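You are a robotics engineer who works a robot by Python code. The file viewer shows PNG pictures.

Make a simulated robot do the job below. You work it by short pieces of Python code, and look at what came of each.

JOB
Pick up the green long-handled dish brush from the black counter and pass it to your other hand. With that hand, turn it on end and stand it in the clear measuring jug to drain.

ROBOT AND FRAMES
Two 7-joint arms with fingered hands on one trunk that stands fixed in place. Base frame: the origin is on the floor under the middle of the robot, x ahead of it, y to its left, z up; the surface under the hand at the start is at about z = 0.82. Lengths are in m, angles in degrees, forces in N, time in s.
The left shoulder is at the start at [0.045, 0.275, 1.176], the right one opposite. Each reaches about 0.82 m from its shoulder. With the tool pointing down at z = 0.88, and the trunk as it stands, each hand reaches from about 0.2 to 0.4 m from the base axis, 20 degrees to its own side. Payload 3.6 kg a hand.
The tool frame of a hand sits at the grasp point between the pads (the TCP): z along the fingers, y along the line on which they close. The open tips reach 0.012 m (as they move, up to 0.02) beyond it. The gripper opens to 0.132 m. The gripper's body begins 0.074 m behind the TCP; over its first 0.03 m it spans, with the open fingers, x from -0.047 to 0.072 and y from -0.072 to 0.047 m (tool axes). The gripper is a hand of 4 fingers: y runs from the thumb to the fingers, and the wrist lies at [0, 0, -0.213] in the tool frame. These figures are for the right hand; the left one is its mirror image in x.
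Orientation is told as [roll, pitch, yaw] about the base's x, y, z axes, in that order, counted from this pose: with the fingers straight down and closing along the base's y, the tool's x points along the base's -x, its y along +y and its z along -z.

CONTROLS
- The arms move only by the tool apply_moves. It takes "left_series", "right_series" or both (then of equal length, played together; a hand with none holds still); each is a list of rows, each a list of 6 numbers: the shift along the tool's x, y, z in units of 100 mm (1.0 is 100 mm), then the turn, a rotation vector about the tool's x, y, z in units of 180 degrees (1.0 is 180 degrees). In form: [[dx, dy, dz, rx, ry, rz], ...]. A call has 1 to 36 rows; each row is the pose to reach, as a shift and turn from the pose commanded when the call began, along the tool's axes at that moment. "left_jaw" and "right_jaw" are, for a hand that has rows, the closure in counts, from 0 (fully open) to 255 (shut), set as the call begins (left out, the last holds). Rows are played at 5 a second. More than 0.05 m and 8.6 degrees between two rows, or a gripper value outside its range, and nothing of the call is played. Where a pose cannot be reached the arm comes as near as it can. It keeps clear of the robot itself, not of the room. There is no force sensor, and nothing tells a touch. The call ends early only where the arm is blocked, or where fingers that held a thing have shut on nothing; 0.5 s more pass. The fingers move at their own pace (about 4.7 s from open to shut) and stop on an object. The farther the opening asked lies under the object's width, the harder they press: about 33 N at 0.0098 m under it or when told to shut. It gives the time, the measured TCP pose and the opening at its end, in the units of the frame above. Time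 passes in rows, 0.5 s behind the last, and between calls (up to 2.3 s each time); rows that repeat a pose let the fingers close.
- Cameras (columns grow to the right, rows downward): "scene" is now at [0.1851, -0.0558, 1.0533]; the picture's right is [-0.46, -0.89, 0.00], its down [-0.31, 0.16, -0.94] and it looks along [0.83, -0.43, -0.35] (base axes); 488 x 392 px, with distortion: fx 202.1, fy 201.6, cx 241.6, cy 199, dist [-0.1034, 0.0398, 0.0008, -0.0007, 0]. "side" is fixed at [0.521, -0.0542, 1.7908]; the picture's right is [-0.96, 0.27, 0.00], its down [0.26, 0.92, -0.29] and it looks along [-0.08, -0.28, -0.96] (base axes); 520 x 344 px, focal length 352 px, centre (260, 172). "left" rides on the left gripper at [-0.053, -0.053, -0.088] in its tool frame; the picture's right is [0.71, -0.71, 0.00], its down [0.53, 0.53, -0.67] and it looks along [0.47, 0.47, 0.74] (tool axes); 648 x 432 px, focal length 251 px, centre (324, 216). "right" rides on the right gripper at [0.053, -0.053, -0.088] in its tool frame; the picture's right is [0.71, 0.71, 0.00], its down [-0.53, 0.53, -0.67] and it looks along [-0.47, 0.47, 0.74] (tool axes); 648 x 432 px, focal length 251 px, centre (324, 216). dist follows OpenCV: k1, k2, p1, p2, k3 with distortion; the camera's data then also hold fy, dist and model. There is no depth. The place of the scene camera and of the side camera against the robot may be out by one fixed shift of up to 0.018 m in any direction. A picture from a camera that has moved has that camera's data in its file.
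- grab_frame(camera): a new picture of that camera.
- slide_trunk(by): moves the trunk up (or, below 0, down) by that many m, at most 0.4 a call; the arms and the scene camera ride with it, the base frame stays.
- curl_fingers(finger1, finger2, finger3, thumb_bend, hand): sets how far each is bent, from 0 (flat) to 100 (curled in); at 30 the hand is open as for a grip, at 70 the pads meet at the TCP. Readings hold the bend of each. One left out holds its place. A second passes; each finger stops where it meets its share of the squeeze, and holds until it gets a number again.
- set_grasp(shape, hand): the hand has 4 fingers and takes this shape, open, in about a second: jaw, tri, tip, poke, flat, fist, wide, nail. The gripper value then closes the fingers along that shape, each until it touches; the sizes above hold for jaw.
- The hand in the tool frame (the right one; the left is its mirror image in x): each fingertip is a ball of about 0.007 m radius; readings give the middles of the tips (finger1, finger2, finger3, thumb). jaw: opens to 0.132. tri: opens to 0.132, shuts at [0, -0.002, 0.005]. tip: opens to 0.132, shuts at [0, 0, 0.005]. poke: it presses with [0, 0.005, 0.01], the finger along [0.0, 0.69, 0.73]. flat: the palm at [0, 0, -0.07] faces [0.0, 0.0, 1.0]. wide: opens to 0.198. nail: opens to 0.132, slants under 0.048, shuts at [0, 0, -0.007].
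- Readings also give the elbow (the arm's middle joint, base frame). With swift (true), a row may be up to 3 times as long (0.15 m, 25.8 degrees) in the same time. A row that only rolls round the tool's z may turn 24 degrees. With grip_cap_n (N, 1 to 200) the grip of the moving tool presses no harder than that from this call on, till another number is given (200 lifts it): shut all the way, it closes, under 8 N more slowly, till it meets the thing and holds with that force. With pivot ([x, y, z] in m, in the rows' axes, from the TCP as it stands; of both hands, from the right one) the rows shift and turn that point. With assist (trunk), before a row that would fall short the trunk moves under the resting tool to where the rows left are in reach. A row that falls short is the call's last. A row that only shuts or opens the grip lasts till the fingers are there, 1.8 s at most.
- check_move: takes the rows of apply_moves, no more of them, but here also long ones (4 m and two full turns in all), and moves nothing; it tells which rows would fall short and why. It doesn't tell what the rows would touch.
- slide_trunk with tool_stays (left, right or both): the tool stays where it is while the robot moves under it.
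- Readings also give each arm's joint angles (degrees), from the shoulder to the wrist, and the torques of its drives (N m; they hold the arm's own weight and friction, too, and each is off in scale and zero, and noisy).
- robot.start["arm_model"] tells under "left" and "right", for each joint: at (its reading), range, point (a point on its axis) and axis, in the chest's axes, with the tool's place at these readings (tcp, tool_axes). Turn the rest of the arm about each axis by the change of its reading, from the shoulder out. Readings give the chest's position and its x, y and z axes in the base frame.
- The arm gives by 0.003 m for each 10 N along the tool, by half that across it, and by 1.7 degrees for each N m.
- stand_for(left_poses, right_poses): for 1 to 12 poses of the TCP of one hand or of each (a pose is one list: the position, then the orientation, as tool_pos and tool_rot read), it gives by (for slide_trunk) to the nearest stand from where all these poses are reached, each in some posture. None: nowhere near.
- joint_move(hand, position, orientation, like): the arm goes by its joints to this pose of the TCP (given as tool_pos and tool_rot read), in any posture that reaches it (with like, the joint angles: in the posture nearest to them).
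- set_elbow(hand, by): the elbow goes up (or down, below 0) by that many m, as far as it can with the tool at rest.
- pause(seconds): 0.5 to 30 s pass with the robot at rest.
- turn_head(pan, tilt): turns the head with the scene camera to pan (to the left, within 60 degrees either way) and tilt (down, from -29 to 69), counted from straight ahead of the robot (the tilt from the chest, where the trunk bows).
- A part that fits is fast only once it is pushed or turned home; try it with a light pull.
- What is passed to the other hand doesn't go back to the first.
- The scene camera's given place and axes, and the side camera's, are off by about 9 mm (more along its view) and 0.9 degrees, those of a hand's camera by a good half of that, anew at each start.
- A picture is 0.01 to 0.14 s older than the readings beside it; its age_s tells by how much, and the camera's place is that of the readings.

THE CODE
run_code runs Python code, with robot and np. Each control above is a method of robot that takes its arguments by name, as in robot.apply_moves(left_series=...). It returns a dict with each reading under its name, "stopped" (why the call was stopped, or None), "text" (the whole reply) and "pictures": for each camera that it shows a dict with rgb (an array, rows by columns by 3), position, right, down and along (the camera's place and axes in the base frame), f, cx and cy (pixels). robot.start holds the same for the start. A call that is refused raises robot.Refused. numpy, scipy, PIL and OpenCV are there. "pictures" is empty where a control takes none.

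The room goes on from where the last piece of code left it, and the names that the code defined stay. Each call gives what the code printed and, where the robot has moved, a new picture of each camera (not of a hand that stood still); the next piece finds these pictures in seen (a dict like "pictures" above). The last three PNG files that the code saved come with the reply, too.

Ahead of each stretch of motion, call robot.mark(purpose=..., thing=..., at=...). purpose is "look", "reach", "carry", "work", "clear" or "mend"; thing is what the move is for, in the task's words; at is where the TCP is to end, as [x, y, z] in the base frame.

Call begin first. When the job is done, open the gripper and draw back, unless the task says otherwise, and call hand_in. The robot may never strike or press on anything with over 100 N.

Request:
begin()

```text
The code runs in /workdir/runs/start0.
clock: 0.0
left_tool_pos: [0.416, -0.0567, 1.1232]
left_tool_rot: [0.0, 0.0, 0.2]
left_grip_width: 0.1321
left_shape: jaw
left_bend: [30.0, 30.0, 30.0, 30.0]
left_fingertips: [[-0.0729, -0.0002, 0.0054], [0.0001, 0.0734, 0.0049], [0.0725, 0.0002, 0.0046], [0.0003, -0.0721, 0.0044]]
left_joint angles: [111.1, 18.0, -67.1, 71.6, -73.6, 100.4, -10.4]
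left_joint torques: [10.55, 6.74, 7.16, -1.36, -0.17, -0.15, 0.0]
left_elbow: [0.337, 0.2177, 1.2768]
right_tool_pos: [0.2916, -0.4408, 1.0839]
right_tool_rot: [-0.1, 0.0, 0.1]
right_grip_width: 0.1319
right_shape: jaw
right_bend: [30.0, 30.0, 30.0, 30.0]
right_fingertips: [[0.0724, 0.0004, 0.0052], [0.0003, 0.0723, 0.0046], [-0.0723, 0.0, 0.0051], [0.0, -0.0729, 0.0053]]
right_joint angles: [2.3, 99.8, 23.7, 122.1, -68.2, 104.7, 127.5]
right_joint torques: [3.81, 10.66, 5.97, -1.77, 0.0, 0.02, -0.08]
right_elbow: [0.0592, -0.5869, 1.2131]
trunk travel left (down, up): [-0.426, 0.249]
chest position: [0.0064, 0.0001, 1.1497]
chest axes: [[0.9996, 0.0002, -0.0289], [-0.0002, 1.0, 0.0001], [0.0289, -0.0001, 0.9996]]
head pan, tilt: [-27.2, 20.4]
at 0 s; pictures: scene, right, left, side
```

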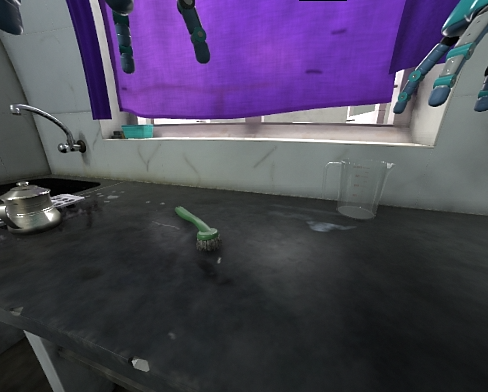

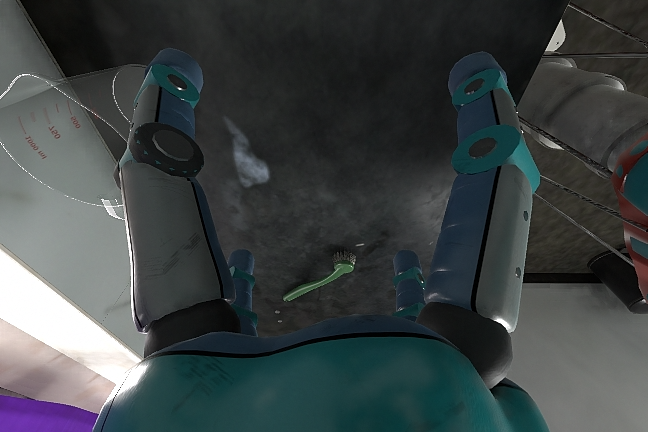

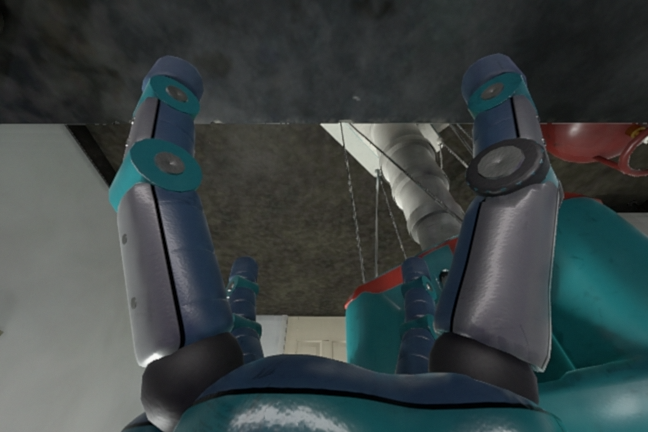

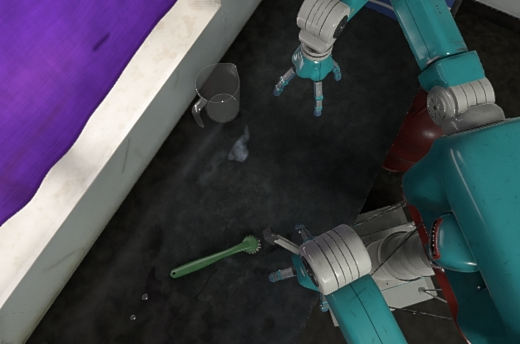

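```python
import numpy as np, cv2, json
from PIL import Image
S=robot.start
print(S.keys())
for k,v in S['pictures'].items():
    print(k,{a:(b if a!='rgb' else b.shape) for a,b in v.items()})
print(json.dumps(S['arm_model'],default=lambda o:np.array(o).tolist()))
def crop(p,box,s,name):
    im=Image.fromarray(np.array(p['rgb']).astype(np.uint8)).crop(box)
    im=im.resize((im.width*s,im.height*s),Image.BICUBIC); im.save(name)
P=S['pictures']
crop(P['side'],(150,210,290,300),7,'a.png')
crop(P['scene'],(160,190,250,270),10,'b.png')
crop(P['right'],(270,235,370,315),9,'c.png')
```

```text
dict_keys(['stopped', 'text', 'clock', 'left_tool_pos', 'left_tool_rot', 'left_grip_width', 'left_shape', 'left_bend', 'left_fingertips', 'left_joint angles', 'left_joint torques', 'left_elbow', 'right_tool_pos', 'right_tool_rot', 'right_grip_width', 'right_shape', 'right_bend', 'right_fingertips', 'right_joint angles', 'right_joint torques', 'right_elbow', 'trunk travel left (down, up)', 'chest position', 'chest axes', 'head pan, tilt', 'pictures', 'arm_model'])
scene {'position': array([ 0.1851, -0.0558,  1.0533]), 'right': array([-4.577e-01, -8.891e-01,  3.000e-04]), 'down': array([-0.3105,  0.1595, -0.9371]), 'along': array([ 0.8332, -0.429 , -0.3491]), 'f': 202.1, 'cx': 241.6, 'cy': 199.0, 'fy': 201.6, 'dist': array([-0.1034,  0.0398,  0.0008, -0.0007,  0.    ]), 'model': 'radial', 'age_s': 0.045, 'rgb': (392, 488, 3)}
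right {'position': array([ 0.2394, -0.4939,  1.1714]), 'right': array([-0.7077,  0.7065,  0.001 ]), 'down': array([0.5266, 0.5266, 0.6674]), 'along': array([ 0.471 ,  0.4729, -0.7447]), 'f': 251.0, 'cx': 324.0, 'cy': 216.0, 'age_s': 0.03, 'rgb': (432, 648, 3)}
left {'position': array([ 0.4691, -0.1088,  1.2108]), 'right': array([-7.057e-01, -7.086e-01, -2.000e-04]), 'down': array([-0.5271,  0.5247,  0.6685]), 'along': array([-0.4735,  0.4718, -0.7437]), 'f': 251.0, 'cx': 324.0, 'cy': 216.0, 'age_s': 0.026, 'rgb': (432, 648, 3)}
side {'position': array([ 0.521 , -0.0542,  1.7908]), 'right': array([-0.9631,  0.2691,  0.    ]), 'down': array([ 0.2574,  0.921 , -0.2923]), 'along': array([-0.0787, -0.2815, -0.9563]), 'f': 351.7, 'cx': 260.0, 'cy': 172.0, 'age_s': 0.091, 'rgb': (344, 520, 3)}
{"left": {"at": [111.07, 18.0, -67.1, 71.55, -73.56, 100.35, -10.39], "range": [[-66.0, 170.0], [-23.0, 147.0], [-147.0, 147.0], [2.0, 144.0], [-164.0, 164.0], [-115.0, 115.0], [-172.0, 172.0]], "point": [[0.0191, 0.2147, 0.0015], [0.0379, 0.2746, 0.0276], [0.1252, 0.2659, 0.0602], [0.3252, 0.2168, 0.1386], [0.3682, 0.1343, 0.1645], [0.4022, -0.0552, 0.2008], [0.4038, -0.0552, 0.1458]], "axis": [[0.0002, -0.9554, -0.2955], [-0.3602, -0.2757, 0.8912], [-0.9328, 0.0928, -0.3483], [0.337, -0.1182, -0.9341], [-0.1739, 0.9672, -0.1852], [0.9829, 0.1822, 0.0286], [-0.0291, 0.0004, 0.9996]], "slides": [false, false, false, false, false, false, false], "tcp": [0.4084, -0.0552, -0.012], "tool_axes": [[-0.9996, -0.0019, -0.0291], [-0.0019, 1.0, -0.0004], [0.0291, -0.0004, -0.9996]]}, "right": {"at": [2.33, 99.78, 23.69, 122.06, -68.19, 104.71, 127.55], "range": [[-66.0, 170.0], [-23.0, 147.0], [-147.0, 147.0], [2.0, 144.0], [-164.0, 164.0], [-115.0, 115.0], [-172.0, 172.0]], "point": [[0.0191, -0.2145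, 0.0015], [0.0199, -0.2825, 0.0015], [0.0204, -0.3748, 0.0174], [0.0477, -0.5877, 0.0672], [0.1317, -0.5564, 0.1035], [0.2803, -0.4408, 0.1575], [0.2819, -0.4408, 0.1025]], "axis": [[-0.0002, -0.9553, 0.2956], [-0.9991, -0.012, -0.0396], [0.0051, -0.9854, 0.1701], [-0.4391, 0.1506, 0.8857], [0.7587, 0.5902, 0.2758], [-0.6099, 0.7923, -0.0176], [0.0287, -0.0002, -0.9996]], "slides": [false, false, false, false, false, false, false], "tcp": [0.2864, -0.4409, -0.0553], "tool_axes": [[-0.9996, -0.0009, -0.0287], [-0.0009, 1.0, -0.0002], [0.0287, -0.0002, -0.9996]]}}
at 0 s; pictures: a.png, b.png, c.png
```

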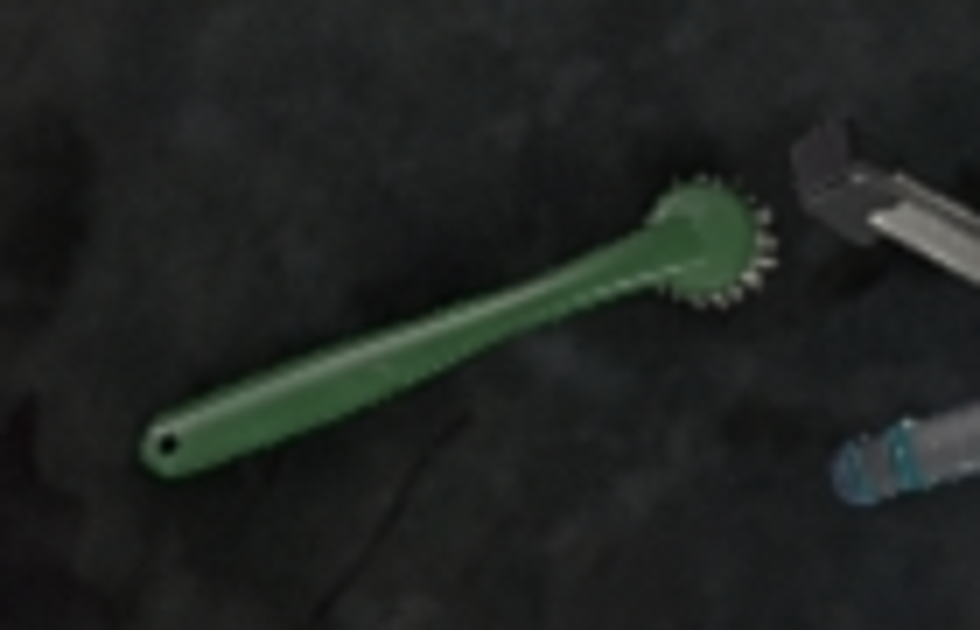

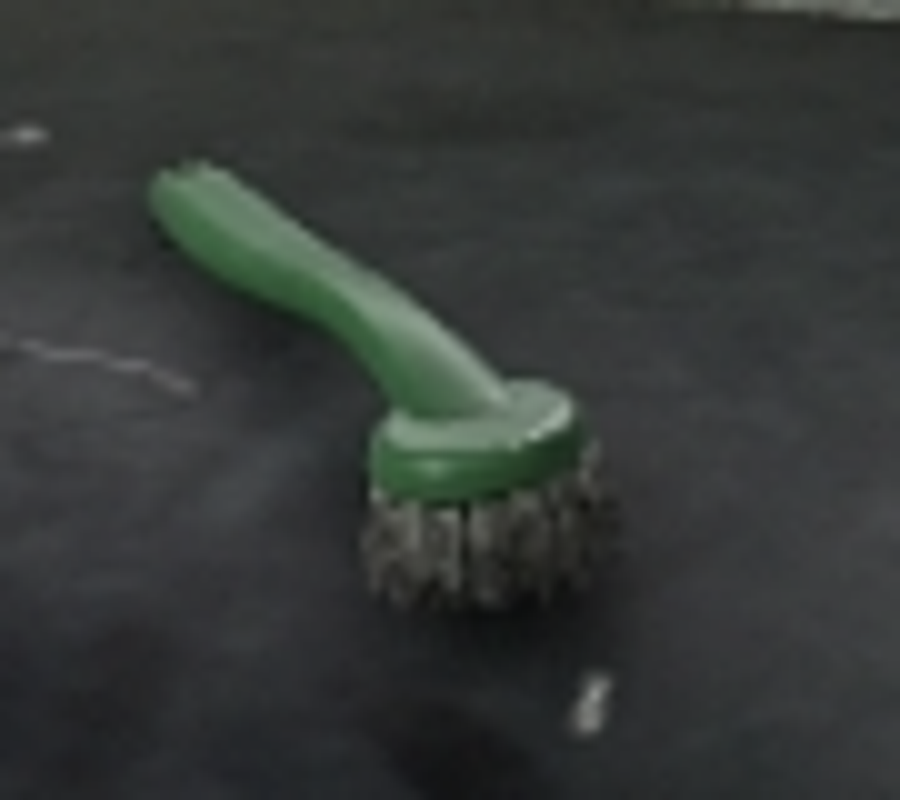

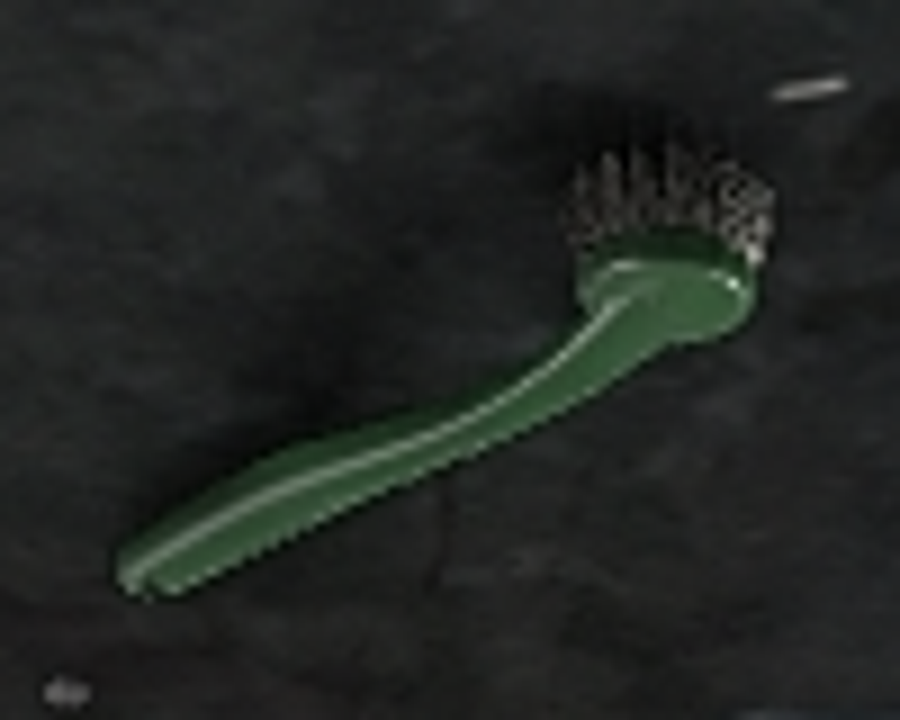

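```python
def ray(c,u,v):
    if 'dist' in c:
        K=np.array([[c['f'],0,c['cx']],[0,c['fy'],c['cy']],[0,0,1.]])
        x,y=cv2.undistortPoints(np.array([[[u,v]]],float),K,np.array(c['dist'],float))[0,0]
    else:
        x=(u-c['cx'])/c['f'];y=(v-c['cy'])/c['f']
    d=np.array(c['along'])+x*np.array(c['right'])+y*np.array(c['down'])
    return np.array(c['position']),d/np.linalg.norm(d)
def proj(c,p):
    q=np.atleast_2d(np.array(p,float))-c['position']
    X=np.stack([q@c['right'],q@c['down'],q@c['along']],1)
    if 'dist' in c:
        K=np.array([[c['f'],0,c['cx']],[0,c['fy'],c['cy']],[0,0,1.]])
        r=cv2.projectPoints(X,np.zeros(3),np.zeros(3),K,np.array(c['dist'],float))[0][:,0]
    else:
        r=np.stack([c['cx']+c['f']*X[:,0]/X[:,2],c['cy']+c['f']*X[:,1]/X[:,2]],1)
    return r.squeeze()
def tri(*rs):
    A=np.zeros((3,3));b=np.zeros(3)
    for o,d in rs:
        M=np.eye(3)-np.outer(d,d);A+=M;b+=M@o
    p=np.linalg.solve(A,b)
    return p,[round(float(np.linalg.norm(np.cross(p-o,d))),4) for o,d in rs]
def onz(r,z):
    o,d=r;return o+d*(z-o[2])/d[2]
np.set_printoptions(precision=4,suppress=True)
def cp(box,s,x,y): return (box[0]+(x+.5)/s-.5,box[1]+(y+.5)/s-.5)
A=lambda x,y:ray(P['side'],*cp((150,210),7,x,y))
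B=lambda x,y:ray(P['scene'],*cp((160,190),10,x,y))
C=lambda x,y:ray(P['right'],*cp((270,235),9,x,y))
print('hole',tri(A(168,443),B(183,172),C(150,587)), tri(A(168,443),B(183,172)),tri(A(168,443),C(150,587)),tri(B(183,172),C(150,587)))
print('head top',tri(A(700,238),B(475,415),C(668,300)),tri(A(700,238),B(475,415)),tri(A(700,238),C(668,300)),tri(B(475,415),C(668,300)))
print('mark',tri(B(592,703),C(810,88)))
print('neck',tri(A(520,305),B(350,295),C(480,425)))
crop(P['side'],(180,50,260,140),10,'a.png')
crop(P['scene'],(310,145,410,235),10,'b.png')
crop(P['right'],(0,40,170,250),5,'c.png')
```

```text
hole (array([ 0.7359, -0.1345,  0.8302]), [0.0033, 0.0034, 0.0034]) (array([ 0.7339, -0.133 ,  0.8345]), [0.002, 0.002]) (array([ 0.7375, -0.1331,  0.8249]), [0.0018, 0.0018]) (array([ 0.7359, -0.1364,  0.8307]), [0.003, 0.003])
head top (array([ 0.5221, -0.1523,  0.8523]), [0.0039, 0.0057, 0.0057]) (array([ 0.5224, -0.1508,  0.8583]), [0.003, 0.003]) (array([ 0.523 , -0.1493,  0.8433]), [0.0002, 0.0002]) (array([ 0.5193, -0.1553,  0.8545]), [0.005, 0.005])
mark (array([ 0.4696, -0.1582,  0.8201]), [0.004, 0.004])
neck (array([ 0.5926, -0.1458,  0.8498]), [0.0032, 0.005, 0.0053])
at 0 s; pictures: a.png, b.png, c.png
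```

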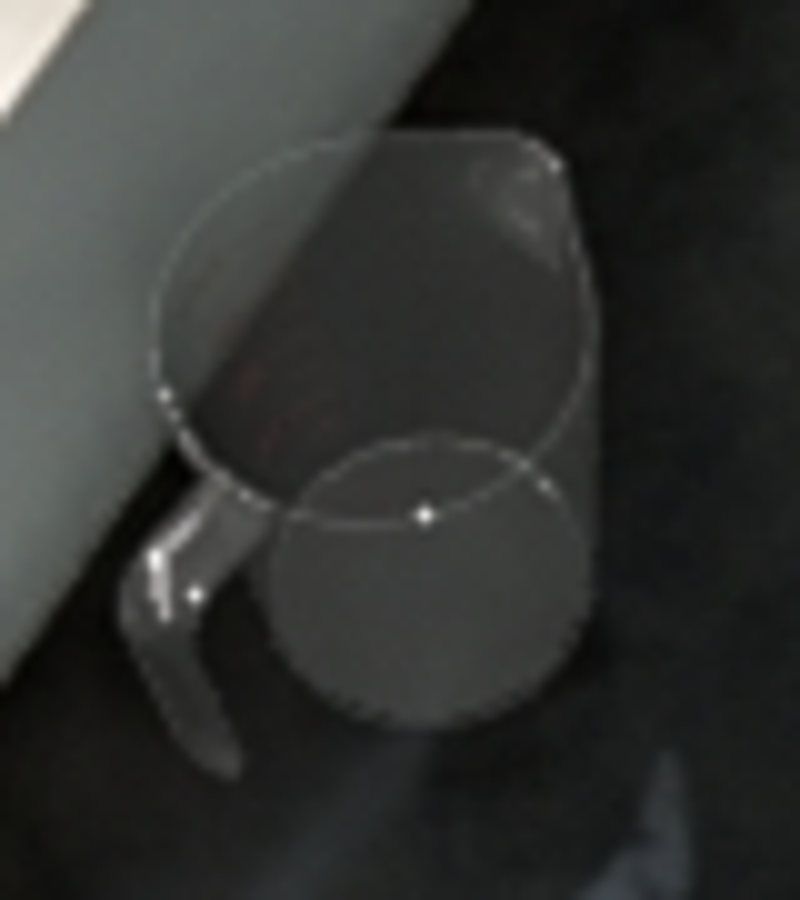

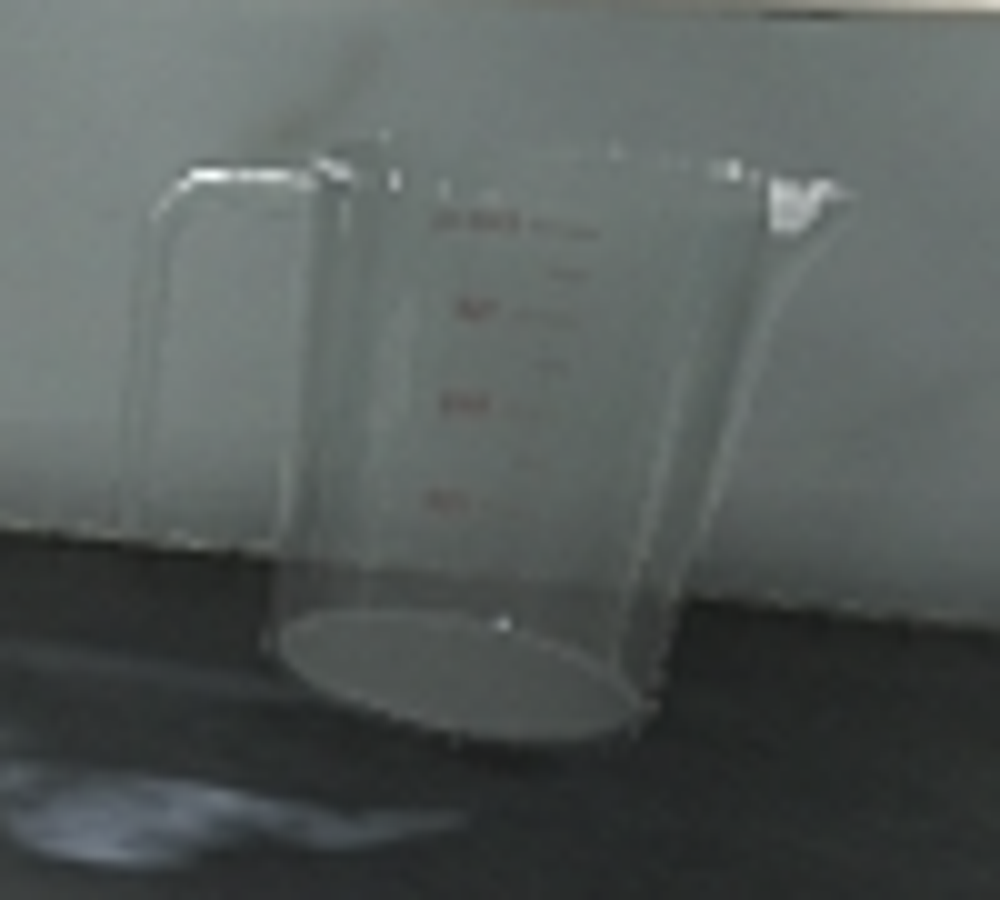

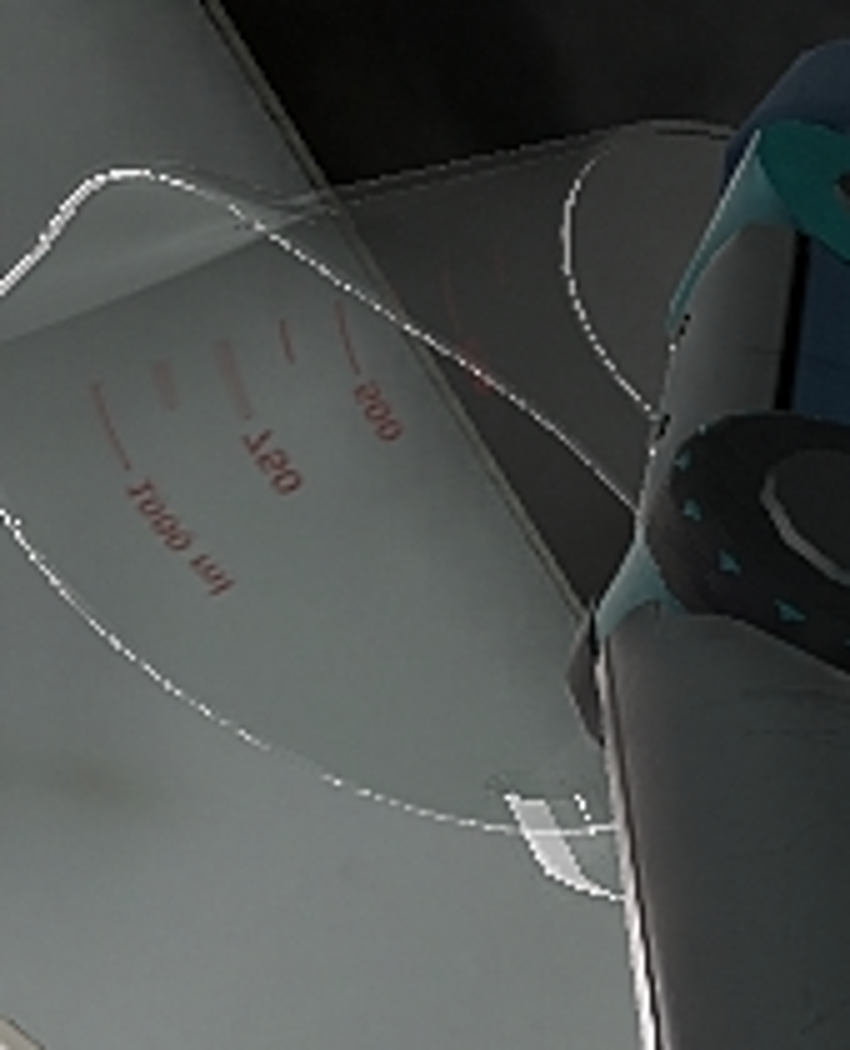

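```python
A=lambda x,y:ray(P['side'],*cp((180,50),10,x,y))
B=lambda x,y:ray(P['scene'],*cp((310,145),10,x,y))
C=lambda x,y:ray(P['right'],*cp((0,40),5,x,y))
print('base c',tri(A(430,582),B(462,675)))
print('spout',tri(A(550,145),B(848,190),C(112,175)))
print('handle root',tri(A(240,497),B(320,172),C(548,828)))
print('rim c',tri(A(372,330),B(540,175)))
def circ(pts):
    pts=np.array(pts)[:,:2]
    M=np.c_[2*pts,np.ones(len(pts))];s=np.linalg.lstsq(M,(pts**2).sum(1),rcond=None)[0]
    return s[:2],np.sqrt(s[2]+s[:2]@s[:2])
for z in (0.96,0.97,0.98):
    print(z,circ([onz(A(*p),z) for p in [(155,330),(165,395),(240,497),(340,525),(425,515),(525,465),(585,380),(200,215),(290,152)]]),
     circ([onz(C(*p),z) for p in [(5,515),(120,648),(260,742),(440,818),(600,828),(635,508),(550,430)]]))
print('base',circ([onz(A(*p),0.823) for p in [(270,590),(430,435),(592,580),(425,728),(320,690),(545,487)]]))
print('base',circ([onz(C(*p),0.823) for p in [(565,250),(580,175),(650,122),(720,132),(590,340),(650,415)]]))
# wall foot
for p in [(262,0),(227,50),(180,118),(100,232),(25,340)]: print('wall foot side',onz(ray(P['side'],*p),0.82))
for p in [(487,215),(400,207),(300,197),(200,188),(120,180)]: print('wall foot scene',onz(ray(P['scene'],*p),0.82))
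print('sill corner',tri(ray(P['side'],221,4),ray(P['scene'],435,147)))
for p in [(385,168),(350,228),(305,325)]: print('edge side',onz(ray(P['side'],*p),0.82))
for p in [(0,308),(100,347),(215,391)]: print('edge scene',onz(ray(P['scene'],*p),0.82))
crop(P['side'],(0,0,520,344),3,'a.png')
crop(P['scene'],(0,0,488,392),3,'b.png')
```

```text
base c (array([ 0.4916, -0.5712,  0.8236]), [0.006, 0.006])
spout (array([ 0.4344, -0.6153,  0.9653]), [0.0049, 0.0051, 0.0063])
handle root (array([ 0.5372, -0.5369,  0.9579]), [0.0059, 0.0061, 0.0043])
rim c (array([ 0.4944, -0.5699,  0.966 ]), [0.0033, 0.0033])
0.96 (array([ 0.4964, -0.5719]), np.float64(0.05904511063030903)) (array([ 0.486 , -0.5761]), np.float64(0.0586733892098661))
0.97 (array([ 0.4967, -0.5657]), np.float64(0.05833440876908846)) (array([ 0.4744, -0.5722]), np.float64(0.05589792141375234))
0.98 (array([ 0.4969, -0.5595]), np.float64(0.05762370690786532)) (array([ 0.4627, -0.5683]), np.float64(0.053122453617639225))
base (array([ 0.4962, -0.5675]), np.float64(0.048768765610631364))
base (array([ 0.4817, -0.5732]), np.float64(0.048855232845624055))
wall foot side [ 0.2703 -0.926   0.82  ]
wall foot side [ 0.4329 -0.7653  0.82  ]
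wall foot side [ 0.6284 -0.5699  0.82  ]
wall foot side [ 0.9102 -0.2923  0.82  ]
wall foot side [ 1.1303 -0.0731  0.82  ]
wall foot scene [ 0.302  -0.9135  0.82  ]
wall foot scene [ 0.4506 -0.7534  0.82  ]
wall foot scene [ 0.668  -0.5298  0.82  ]
wall foot scene [ 0.9254 -0.2548  0.82  ]
wall foot scene [1.2255 0.0429 0.82  ]
sill corner (array([ 0.4249, -0.7806,  1.0049]), [0.0052, 0.0052])
edge side [ 0.0891 -0.2542  0.82  ]
edge side [ 0.2459 -0.1181  0.82  ]
edge side [0.4404 0.0834 0.82  ]
edge scene [0.5113 0.1504 0.82  ]
edge scene [0.3858 0.0219 0.82  ]
edge scene [ 0.2895 -0.0814  0.82  ]
at 0 s; pictures: a.png, b.png
```

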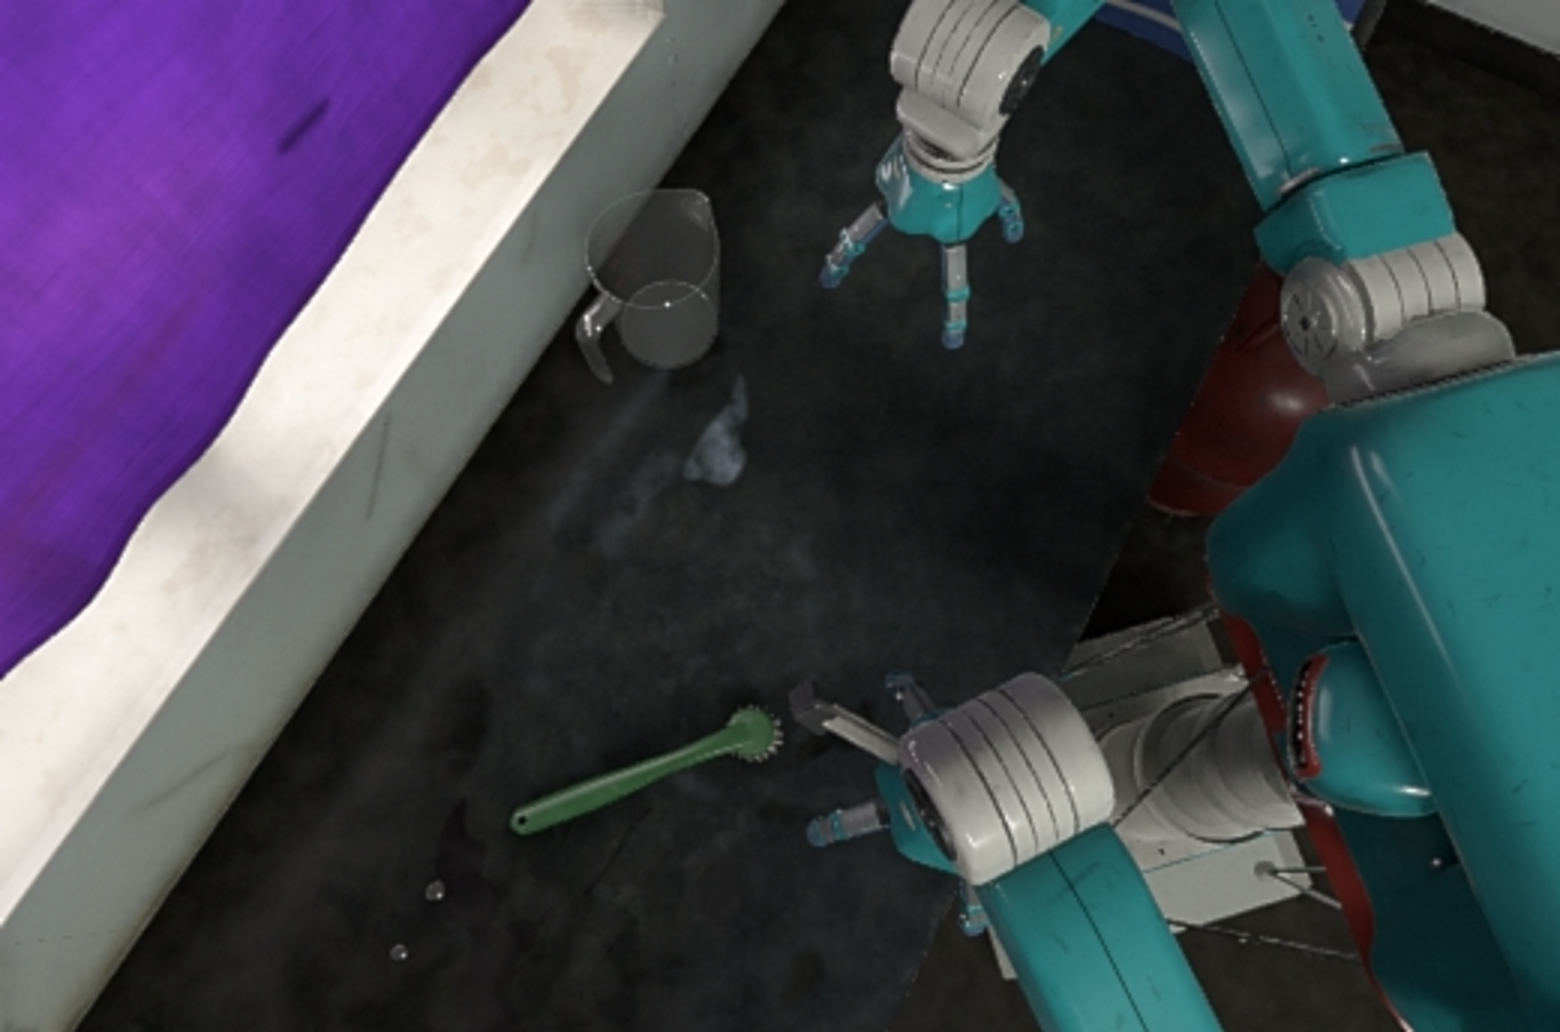

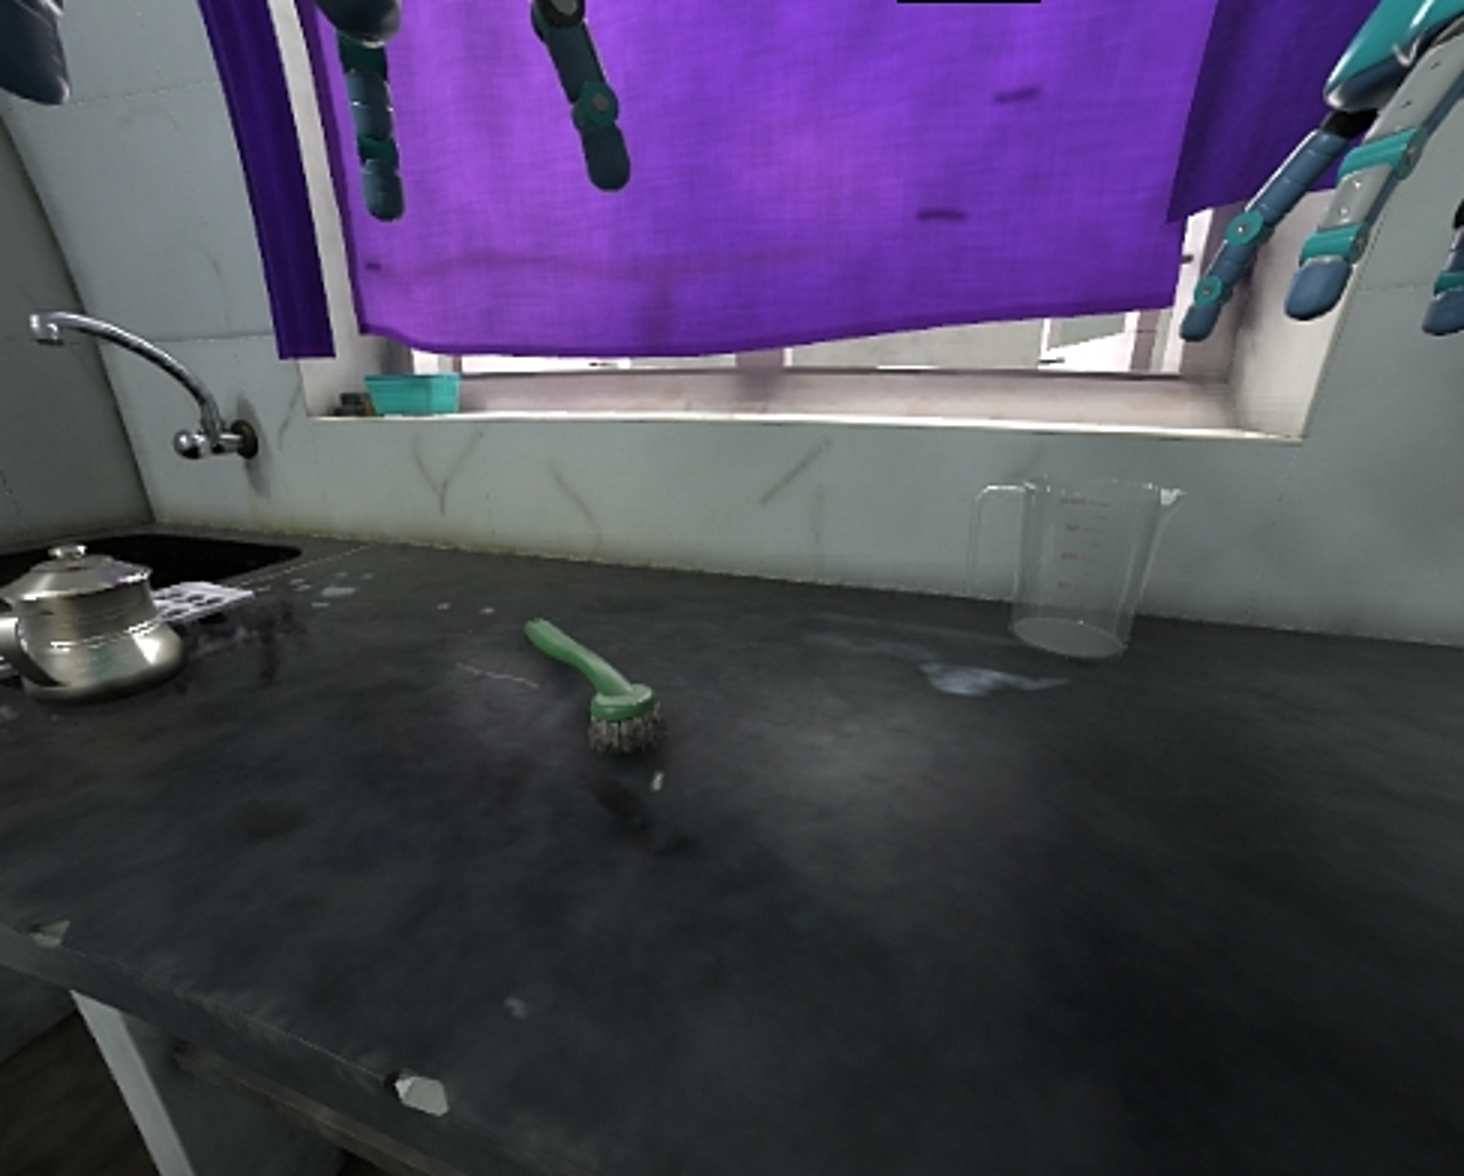

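```python
from scipy.spatial.transform import Rotation as Rot, Slerp
R0=np.diag([-1.,1,-1])
def rpy2R(r): return Rot.from_euler('xyz',r,degrees=True).as_matrix()@R0
def R2rpy(R): return Rot.from_matrix(R@R0.T).as_euler('xyz',degrees=True)
for pos in ([0.52,-0.152,0.845],[0.58,-0.147,0.84],[0.64,-0.142,0.835]):
    for rpy in ([0,0,0],[0,0,-45],[0,-15,0],[0,-30,0],[-15,-25,0],[-25,-35,0]):
        try:
            r=robot.stand_for(left_poses=[pos+rpy]); print(pos,rpy,r['text'])
        except Exception as e: print(pos,rpy,'ERR',e)
```

```text
[0.52, -0.152, 0.845] [0, 0, 0] by: None
[0.52, -0.152, 0.845] [0, 0, -45] by: None
[0.52, -0.152, 0.845] [0, -15, 0] by: None
[0.52, -0.152, 0.845] [0, -30, 0] by: None
[0.52, -0.152, 0.845] [-15, -25, 0] by: -0.2
[0.52, -0.152, 0.845] [-25, -35, 0] by: -0.2
[0.58, -0.147, 0.84] [0, 0, 0] by: None
[0.58, -0.147, 0.84] [0, 0, -45] by: None
[0.58, -0.147, 0.84] [0, -15, 0] by: None
[0.58, -0.147, 0.84] [0, -30, 0] by: None
[0.58, -0.147, 0.84] [-15, -25, 0] by: -0.2
[0.58, -0.147, 0.84] [-25, -35, 0] by: -0.2
[0.64, -0.142, 0.835] [0, 0, 0] by: None
[0.64, -0.142, 0.835] [0, 0, -45] by: None
[0.64, -0.142, 0.835] [0, -15, 0] by: None
[0.64, -0.142, 0.835] [0, -30, 0] by: None
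[0.64, -0.142, 0.835] [-15, -25, 0] by: None
[0.64, -0.142, 0.835] [-25, -35, 0] by: -0.3
at 0 s; pictures: scene, side
```

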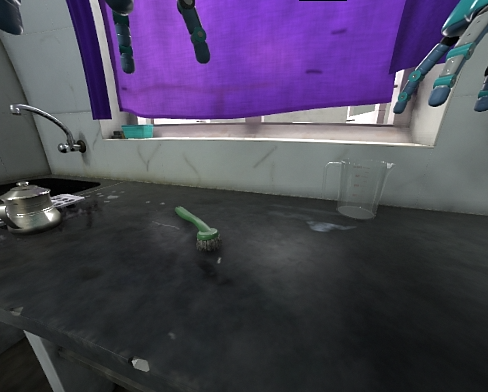

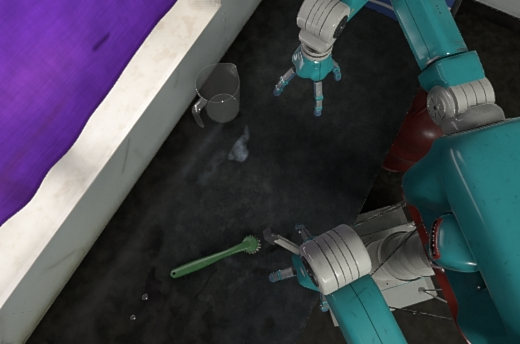

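```python
from scipy.optimize import least_squares
AM={h:{k:np.array(v,float) for k,v in S['arm_model'][h].items()} for h in ('left','right')}
def chest(r): return np.array(r['chest position']),np.array(r['chest axes']).T
CH0=chest(S)
def rod(a,t):
    K=np.array([[0,-a[2],a[1]],[a[2],0,-a[0]],[-a[1],a[0],0]]);return np.eye(3)+np.sin(t)*K+(1-np.cos(t))*K@K
for h in AM: AM[h]['axis']/=np.linalg.norm(AM[h]['axis'],axis=1)[:,None]
def fk(h,q,ch=None):
    ch=ch or CH0; m=AM[h];R=np.eye(3);t=np.zeros(3);pts=[]
    for i in range(7):
        pts.append(R@m['point'][i]+t)
        Ri=rod(m['axis'][i],np.radians(q[i]-m['at'][i]));ti=m['point'][i]-Ri@m['point'][i]
        t=R@ti+t;R=R@Ri
    p=R@m['tcp']+t;Rt=R@m['tool_axes'].T
    return ch[0]+ch[1]@p,ch[1]@Rt,np.array([ch[0]+ch[1]@x for x in pts])
for h in AM:
    p,R,pts=fk(h,S[h+'_joint angles']);print(h,p,R2rpy(R));print(pts)
def ik(h,p,R,q0,ch=None,w=1e-4,marg=2):
    m=AM[h];lo=m['range'][:,0]+marg;hi=m['range'][:,1]-marg
    q0=np.clip(q0,lo+.01,hi-.01)
    def f(q):
        pp,RR,_=fk(h,q,ch)
        return np.r_[(pp-p),0.2*Rot.from_matrix(RR@R.T).as_rotvec(),w*np.radians(q-q0)]
    s=least_squares(f,q0,bounds=(lo,hi),x_scale=50,max_nfev=80)
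    return s.x,np.linalg.norm(s.fun[:3]),np.degrees(np.linalg.norm(s.fun[3:6])/.2)
# least lean for the left hand, by trunk height (no bow assumed)
def minlean(h,p,dz,q0):
    ch=(CH0[0]+[0,0,dz],CH0[1]);m=AM[h];lo=m['range'][:,0]+3;hi=m['range'][:,1]-3
    def f(q):
        pp,RR,_=fk(h,q,ch);return np.r_[100*(pp-p),RR[:,2]-[0,0,-1]]
    best=None
    for k in range(5):
        s=least_squares(f,np.clip(q0+(np.random.randn(7)*25 if k else 0),lo+1,hi-1),bounds=(lo,hi),x_scale=50)
        if best is None or s.cost<best.cost:best=s
    pp,RR,pts=fk(h,best.x,ch)
    return np.round(np.degrees(np.arccos(-RR[2,2])),1),RR[:,2],np.round(np.linalg.norm(pp-p),4),np.round(best.x),pts[3]
for p in ([0.522,-0.152,0.845],[0.58,-0.147,0.84],[0.64,-0.142,0.835]):
    for dz in (0,-.05,-.1,-.15,-.2):
        print(p,dz,minlean('left',np.array(p),dz,np.array(S['left_joint angles'])))
```

```text
left [ 0.4142 -0.0549  1.126 ] [ 0.056  -0.0757  0.0617]
[[ 0.0255  0.2148  1.1507]
 [ 0.045   0.2747  1.1762]
 [ 0.1332  0.266   1.2063]
 [ 0.3354  0.2169  1.279 ]
 [ 0.379   0.1344  1.3037]
 [ 0.4139 -0.0552  1.3389]
 [ 0.414  -0.0551  1.2839]]
right [ 0.2911 -0.4407  1.086 ] [-0.043   0.0223  0.1391]
[[ 0.0256 -0.2144  1.1506]
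 [ 0.0264 -0.2824  1.1506]
 [ 0.0274 -0.3747  1.1665]
 [ 0.0561 -0.5876  1.2155]
 [ 0.1411 -0.5562  1.2493]
 [ 0.2912 -0.4405  1.2989]
 [ 0.2912 -0.4405  1.2439]]
[0.522, -0.152, 0.845] 0 (np.float64(13.3), array([ 0.1706, -0.1548, -0.9731]), np.float64(0.0001), array([  92.,  -20.,  -91.,   12.,  -79.,   64., -168.]), array([0.2753, 0.0718, 1.109 ]))
[0.522, -0.152, 0.845] -0.05 (np.float64(11.1), array([ 0.1431, -0.1287, -0.9813]), np.float64(0.0001), array([  98.,  -19.,  -91.,   11.,  -73.,   71., -168.]), array([0.2776, 0.0678, 1.0867]))
[0.522, -0.152, 0.845] -0.1 (np.float64(10.1), array([ 0.1304, -0.117 , -0.9846]), np.float64(0.0001), array([ 104.,  -17.,  -91.,   11.,  -69.,   76., -167.]), array([0.2788, 0.0662, 1.0639]))
[0.522, -0.152, 0.845] -0.15 (np.float64(10.2), array([ 0.1319, -0.1181, -0.9842]), np.float64(0.0001), array([ 110.,  -16.,  -91.,   11.,  -65.,   80., -168.]), array([0.2784, 0.0661, 1.0407]))
[0.522, -0.152, 0.845] -0.2 (np.float64(11.4), array([ 0.1471, -0.1314, -0.9804]), np.float64(0.0001), array([ 115.,  -13.,  -91.,   11.,  -62.,   83., -167.]), array([0.2764, 0.0673, 1.017 ]))
[0.58, -0.147, 0.84] 0 (np.float64(26.4), array([ 0.348 , -0.2764, -0.8958]), np.float64(0.0003), array([  89.,  -17.,  -91.,   11.,  -82.,   49., -159.]), array([0.285 , 0.0873, 1.0971]))
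[0.58, -0.147, 0.84] -0.05 (np.float64(23.3), array([ 0.3104, -0.2461, -0.9182]), np.float64(0.0002), array([  95.,  -16.,  -91.,   11.,  -77.,   57., -165.]), array([0.2892, 0.0836, 1.0765]))
[0.58, -0.147, 0.84] -0.1 (np.float64(21.8), array([ 0.2913, -0.2306, -0.9284]), np.float64(0.0002), array([ 101.,  -15.,  -91.,   11.,  -73.,   63., -165.]), array([0.2912, 0.0816, 1.0546]))
[0.58, -0.147, 0.84] -0.15 (np.float64(21.5), array([ 0.2882, -0.2277, -0.9301]), np.float64(0.0002), array([ 106.,  -13.,  -90.,   11.,  -69.,   68., -164.]), array([0.2914, 0.081 , 1.0316]))
[0.58, -0.147, 0.84] -0.2 (np.float64(22.4), array([ 0.2995, -0.2361, -0.9245]), np.float64(0.0002), array([ 111.,  -11.,  -91.,   11.,  -66.,   71., -163.]), array([0.2899, 0.0817, 1.0077]))
[0.64, -0.142, 0.835] 0 (np.float64(45.6), array([ 0.5835, -0.4122, -0.6998]), np.float64(0.0007), array([ 82., -15., -90.,  11., -93.,  26., 167.]), array([0.2899, 0.1053, 1.0719]))
[0.64, -0.142, 0.835] -0.05 (np.float64(39.5), array([ 0.5197, -0.3666, -0.7717]), np.float64(0.0005), array([  90.,  -14.,  -91.,   11.,  -83.,   38., -147.]), array([0.2971, 0.0998, 1.057 ]))
[0.64, -0.142, 0.835] -0.1 (np.float64(36.5), array([ 0.4862, -0.3424, -0.804 ]), np.float64(0.0004), array([ 96., -12., -89.,  11., 100., -46.,  16.]), array([0.3008, 0.0968, 1.0375]))
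[0.64, -0.142, 0.835] -0.15 (np.float64(35.3), array([ 0.4733, -0.3327, -0.8157]), np.float64(0.0003), array([101., -11., -88.,  11., 103., -52.,  11.]), array([0.3022, 0.0955, 1.0156]))
[0.64, -0.142, 0.835] -0.2 (np.float64(35.6), array([ 0.4767, -0.3345, -0.813 ]), np.float64(0.0003), array([ 107.,   -9.,  -91.,   11.,  -70.,   55., -158.]), array([0.3016, 0.0954, 0.9921]))
at 0 s; pictures: none, as the robot has not moved
```

```python
cur={h:(np.array(S[h+'_tool_pos']),rpy2R(S[h+'_tool_rot'])) for h in AM}
def row(h,p,R,base=None):
    p0,Rb=base or cur[h]
    return list(np.r_[Rb.T@(np.array(p)-p0)*10,Rot.from_matrix(Rb.T@R).as_rotvec()/np.pi])
def lean(az,tilt,spin):
    # fingers lean by tilt toward azimuth az; spin = yaw before the lean
    ax=np.array([np.sin(np.radians(az)),-np.cos(np.radians(az)),0])
    return Rot.from_rotvec(ax*np.radians(tilt)).as_matrix()@rpy2R([0,0,spin])
for p,t in (([0.522,-0.152,0.845],20),([0.522,-0.152,0.845],30),([0.58,-0.147,0.84],30),([0.58,-0.147,0.84],40),([0.58,-0.147,0.84],50),([0.64,-0.142,0.835],50)):
    R=lean(-38,t,0)
    r=robot.check_move(left_series=[row('left',p,R)])
    print(p,t,R[:,2],r['text'],'\n')
print(r.keys())
```

```text
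[0.522, -0.152, 0.845] 20 [ 0.2695 -0.2106 -0.9397] left hand would fall short: row 1 (row 1: the arm would meet the robot's body; short by 0.01 m and 1.0 degrees; the last pose is in reach with the trunk moved by -0.1 m; with assist the robot looks for a place from which the rows are in reach)
left fingertips at the last pose, as now bent (base frame): [[0.592, -0.15, 0.862], [0.524, -0.081, 0.827], [0.452, -0.154, 0.822], [0.52, -0.223, 0.857]] 

[0.522, -0.152, 0.845] 30 [ 0.394  -0.3078 -0.866 ] every row is in reach
left fingertips at the last pose, as now bent (base frame): [[0.59, -0.148, 0.871], [0.527, -0.083, 0.82], [0.456, -0.157, 0.814], [0.518, -0.222, 0.865]] 

[0.58, -0.147, 0.84] 30 [ 0.394  -0.3078 -0.866 ] left hand would fall short: row 1 (row 1: the arm would meet the robot's body; short by 0.008 m and 1.0 degrees; the last pose is in reach with the trunk moved by -0.15 m; with assist the robot looks for a place from which the rows are in reach)
left fingertips at the last pose, as now bent (base frame): [[0.648, -0.143, 0.866], [0.585, -0.078, 0.815], [0.514, -0.152, 0.809], [0.576, -0.217, 0.86]] 

[0.58, -0.147, 0.84] 40 [ 0.5065 -0.3957 -0.766 ] every row is in reach
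left fingertips at the last pose, as now bent (base frame): [[0.644, -0.14, 0.875], [0.59, -0.081, 0.809], [0.519, -0.156, 0.801], [0.573, -0.214, 0.867]] 

[0.58, -0.147, 0.84] 50 [ 0.6037 -0.4716 -0.6428] every row is in reach
left fingertips at the last pose, as now bent (base frame): [[0.638, -0.136, 0.883], [0.594, -0.085, 0.804], [0.525, -0.161, 0.794], [0.569, -0.211, 0.873]] 

[0.64, -0.142, 0.835] 50 [ 0.6037 -0.4716 -0.6428] every row is in reach
left fingertips at the last pose, as now bent (base frame): [[0.698, -0.131, 0.878], [0.654, -0.08, 0.799], [0.585, -0.156, 0.789], [0.629, -0.207, 0.868]] 

dict_keys(['stopped', 'text', 'every row is in reach', 'left fingertips at the last pose, as now bent (base frame)', 'pictures'])
at 0 s; pictures: scene, side
```

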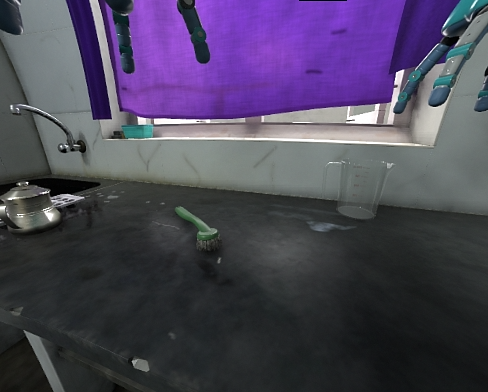

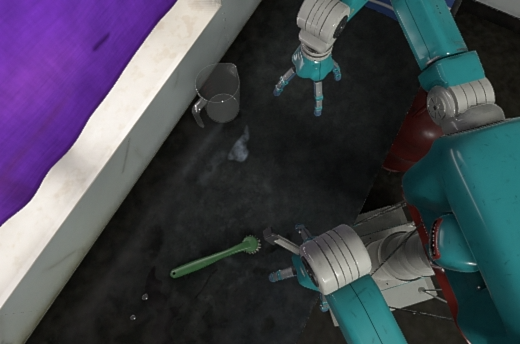

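```python
import re,time
def short(r):
    t=r['text'].split('\n')[0]
    if 'every row' in t: return 'OK'
    m=re.search(r'short by ([\d.]+) m',t);m2=re.search(r'moved by ([-\d.]+)',t)
    return ('body ' if 'body' in t else 'far ')+(m.group(1) if m else '')+(' trunk '+m2.group(1) if m2 else '')+(' posture' if 'posture' in t else '')
t0=time.time()
for p,ts in (([0.522,-0.152,0.85],(0,10,14,17,20,23,26)),([0.56,-0.149,0.85],(15,20,24,28,32)),([0.60,-0.146,0.845],(20,26,30,34,38))):
    for t in ts:
        R=lean(-38,t,-40)
        r=robot.check_move(left_series=[row('left',p,R)])
        print(p,t,short(r))
print(time.time()-t0)
print(r['text'])
```

```text
[0.522, -0.152, 0.85] 0 body 0.14 posture
[0.522, -0.152, 0.85] 10 body 0.082 posture
[0.522, -0.152, 0.85] 14 body 0.054 posture
[0.522, -0.152, 0.85] 17 body 0.031 trunk -0.1
[0.522, -0.152, 0.85] 20 body 0.008 trunk -0.1
[0.522, -0.152, 0.85] 23 OK
[0.522, -0.152, 0.85] 26 OK
[0.56, -0.149, 0.85] 15 body 0.088 posture
[0.56, -0.149, 0.85] 20 body 0.049 trunk -0.35
[0.56, -0.149, 0.85] 24 body 0.02 trunk -0.05
[0.56, -0.149, 0.85] 28 OK
[0.56, -0.149, 0.85] 32 OK
[0.6, -0.146, 0.845] 20 body 0.102 posture
[0.6, -0.146, 0.845] 26 body 0.059 trunk -0.35
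[0.6, -0.146, 0.845] 30 body 0.033 trunk -0.1
[0.6, -0.146, 0.845] 34 body 0.008 trunk -0.15
[0.6, -0.146, 0.845] 38 OK
8.533099174499512
every row is in reach
left fingertips at the last pose, as now bent (base frame): [[0.645, -0.184, 0.888], [0.648, -0.091, 0.844], [0.557, -0.109, 0.798], [0.554, -0.203, 0.841]]
at 0 s; pictures: scene, side
```

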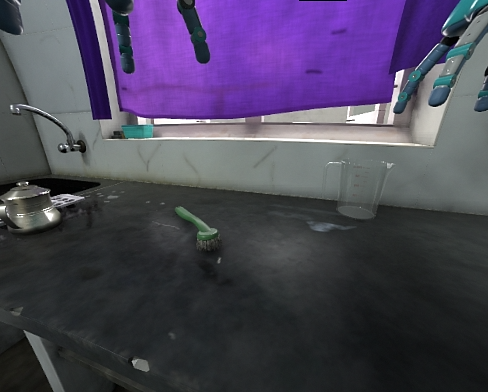

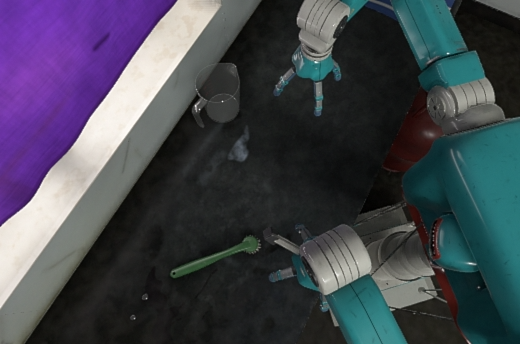

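```python
def avg(cam,n=4):
    fr=[robot.grab_frame(camera=cam)['pictures'][cam] for _ in range(n)]
    c=dict(fr[-1]);c['rgb']=np.mean([f['rgb'] for f in fr],0);return c
Q0={c:avg(c,5) for c in ('scene','side','left','right')}
from PIL import ImageDraw
def show(c,box,s,name,pts=(),gam=0.7,circles=(),lines=()):
    a=255*(np.clip(np.array(c['rgb'],float),0,255)/255)**gam
    im=Image.fromarray(a.astype(np.uint8)).crop(box);im=im.resize((im.width*s,im.height*s),Image.BICUBIC)
    d=ImageDraw.Draw(im)
    T=lambda p:tuple((proj(c,p)+.5-np.array(box[:2]))*s-.5)
    for p in pts:
        x,y=T(p);d.line([x-5,y,x+5,y],fill='red');d.line([x,y-5,x,y+5],fill='red')
    for p,r in circles:
        v=np.array(p)-c['position'];D=np.linalg.norm(v);v/=D
        if v@c['along']<0.2: continue
        a1=np.cross(v,c['down']);a1/=np.linalg.norm(a1);a2=np.cross(v,a1)
        d.line([T(p+r*(np.cos(t)*a1+np.sin(t)*a2)) for t in np.linspace(0,2*np.pi,33)],fill='yellow')
    for L in lines: d.line([T(p) for p in L],fill='red')
    im.save(name);return im
def pose(r,h): return np.array(r[h+'_tool_pos']),rpy2R(r[h+'_tool_rot'])
def tips(r,h):
    p,R=pose(r,h);return p+np.array(r[h+'_fingertips'])@R.T
tc=[(t,.007) for h in AM for t in tips(S,h)]
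show(Q0['left'],(0,0,648,432),2,'a.png',circles=tc[:4])
show(Q0['scene'],(0,0,488,140),4,'b.png',circles=tc)
show(Q0['side'],(230,30,380,330),5,'c.png',circles=tc)
```

```text
at 0 s; pictures: a.png, b.png, c.png
```

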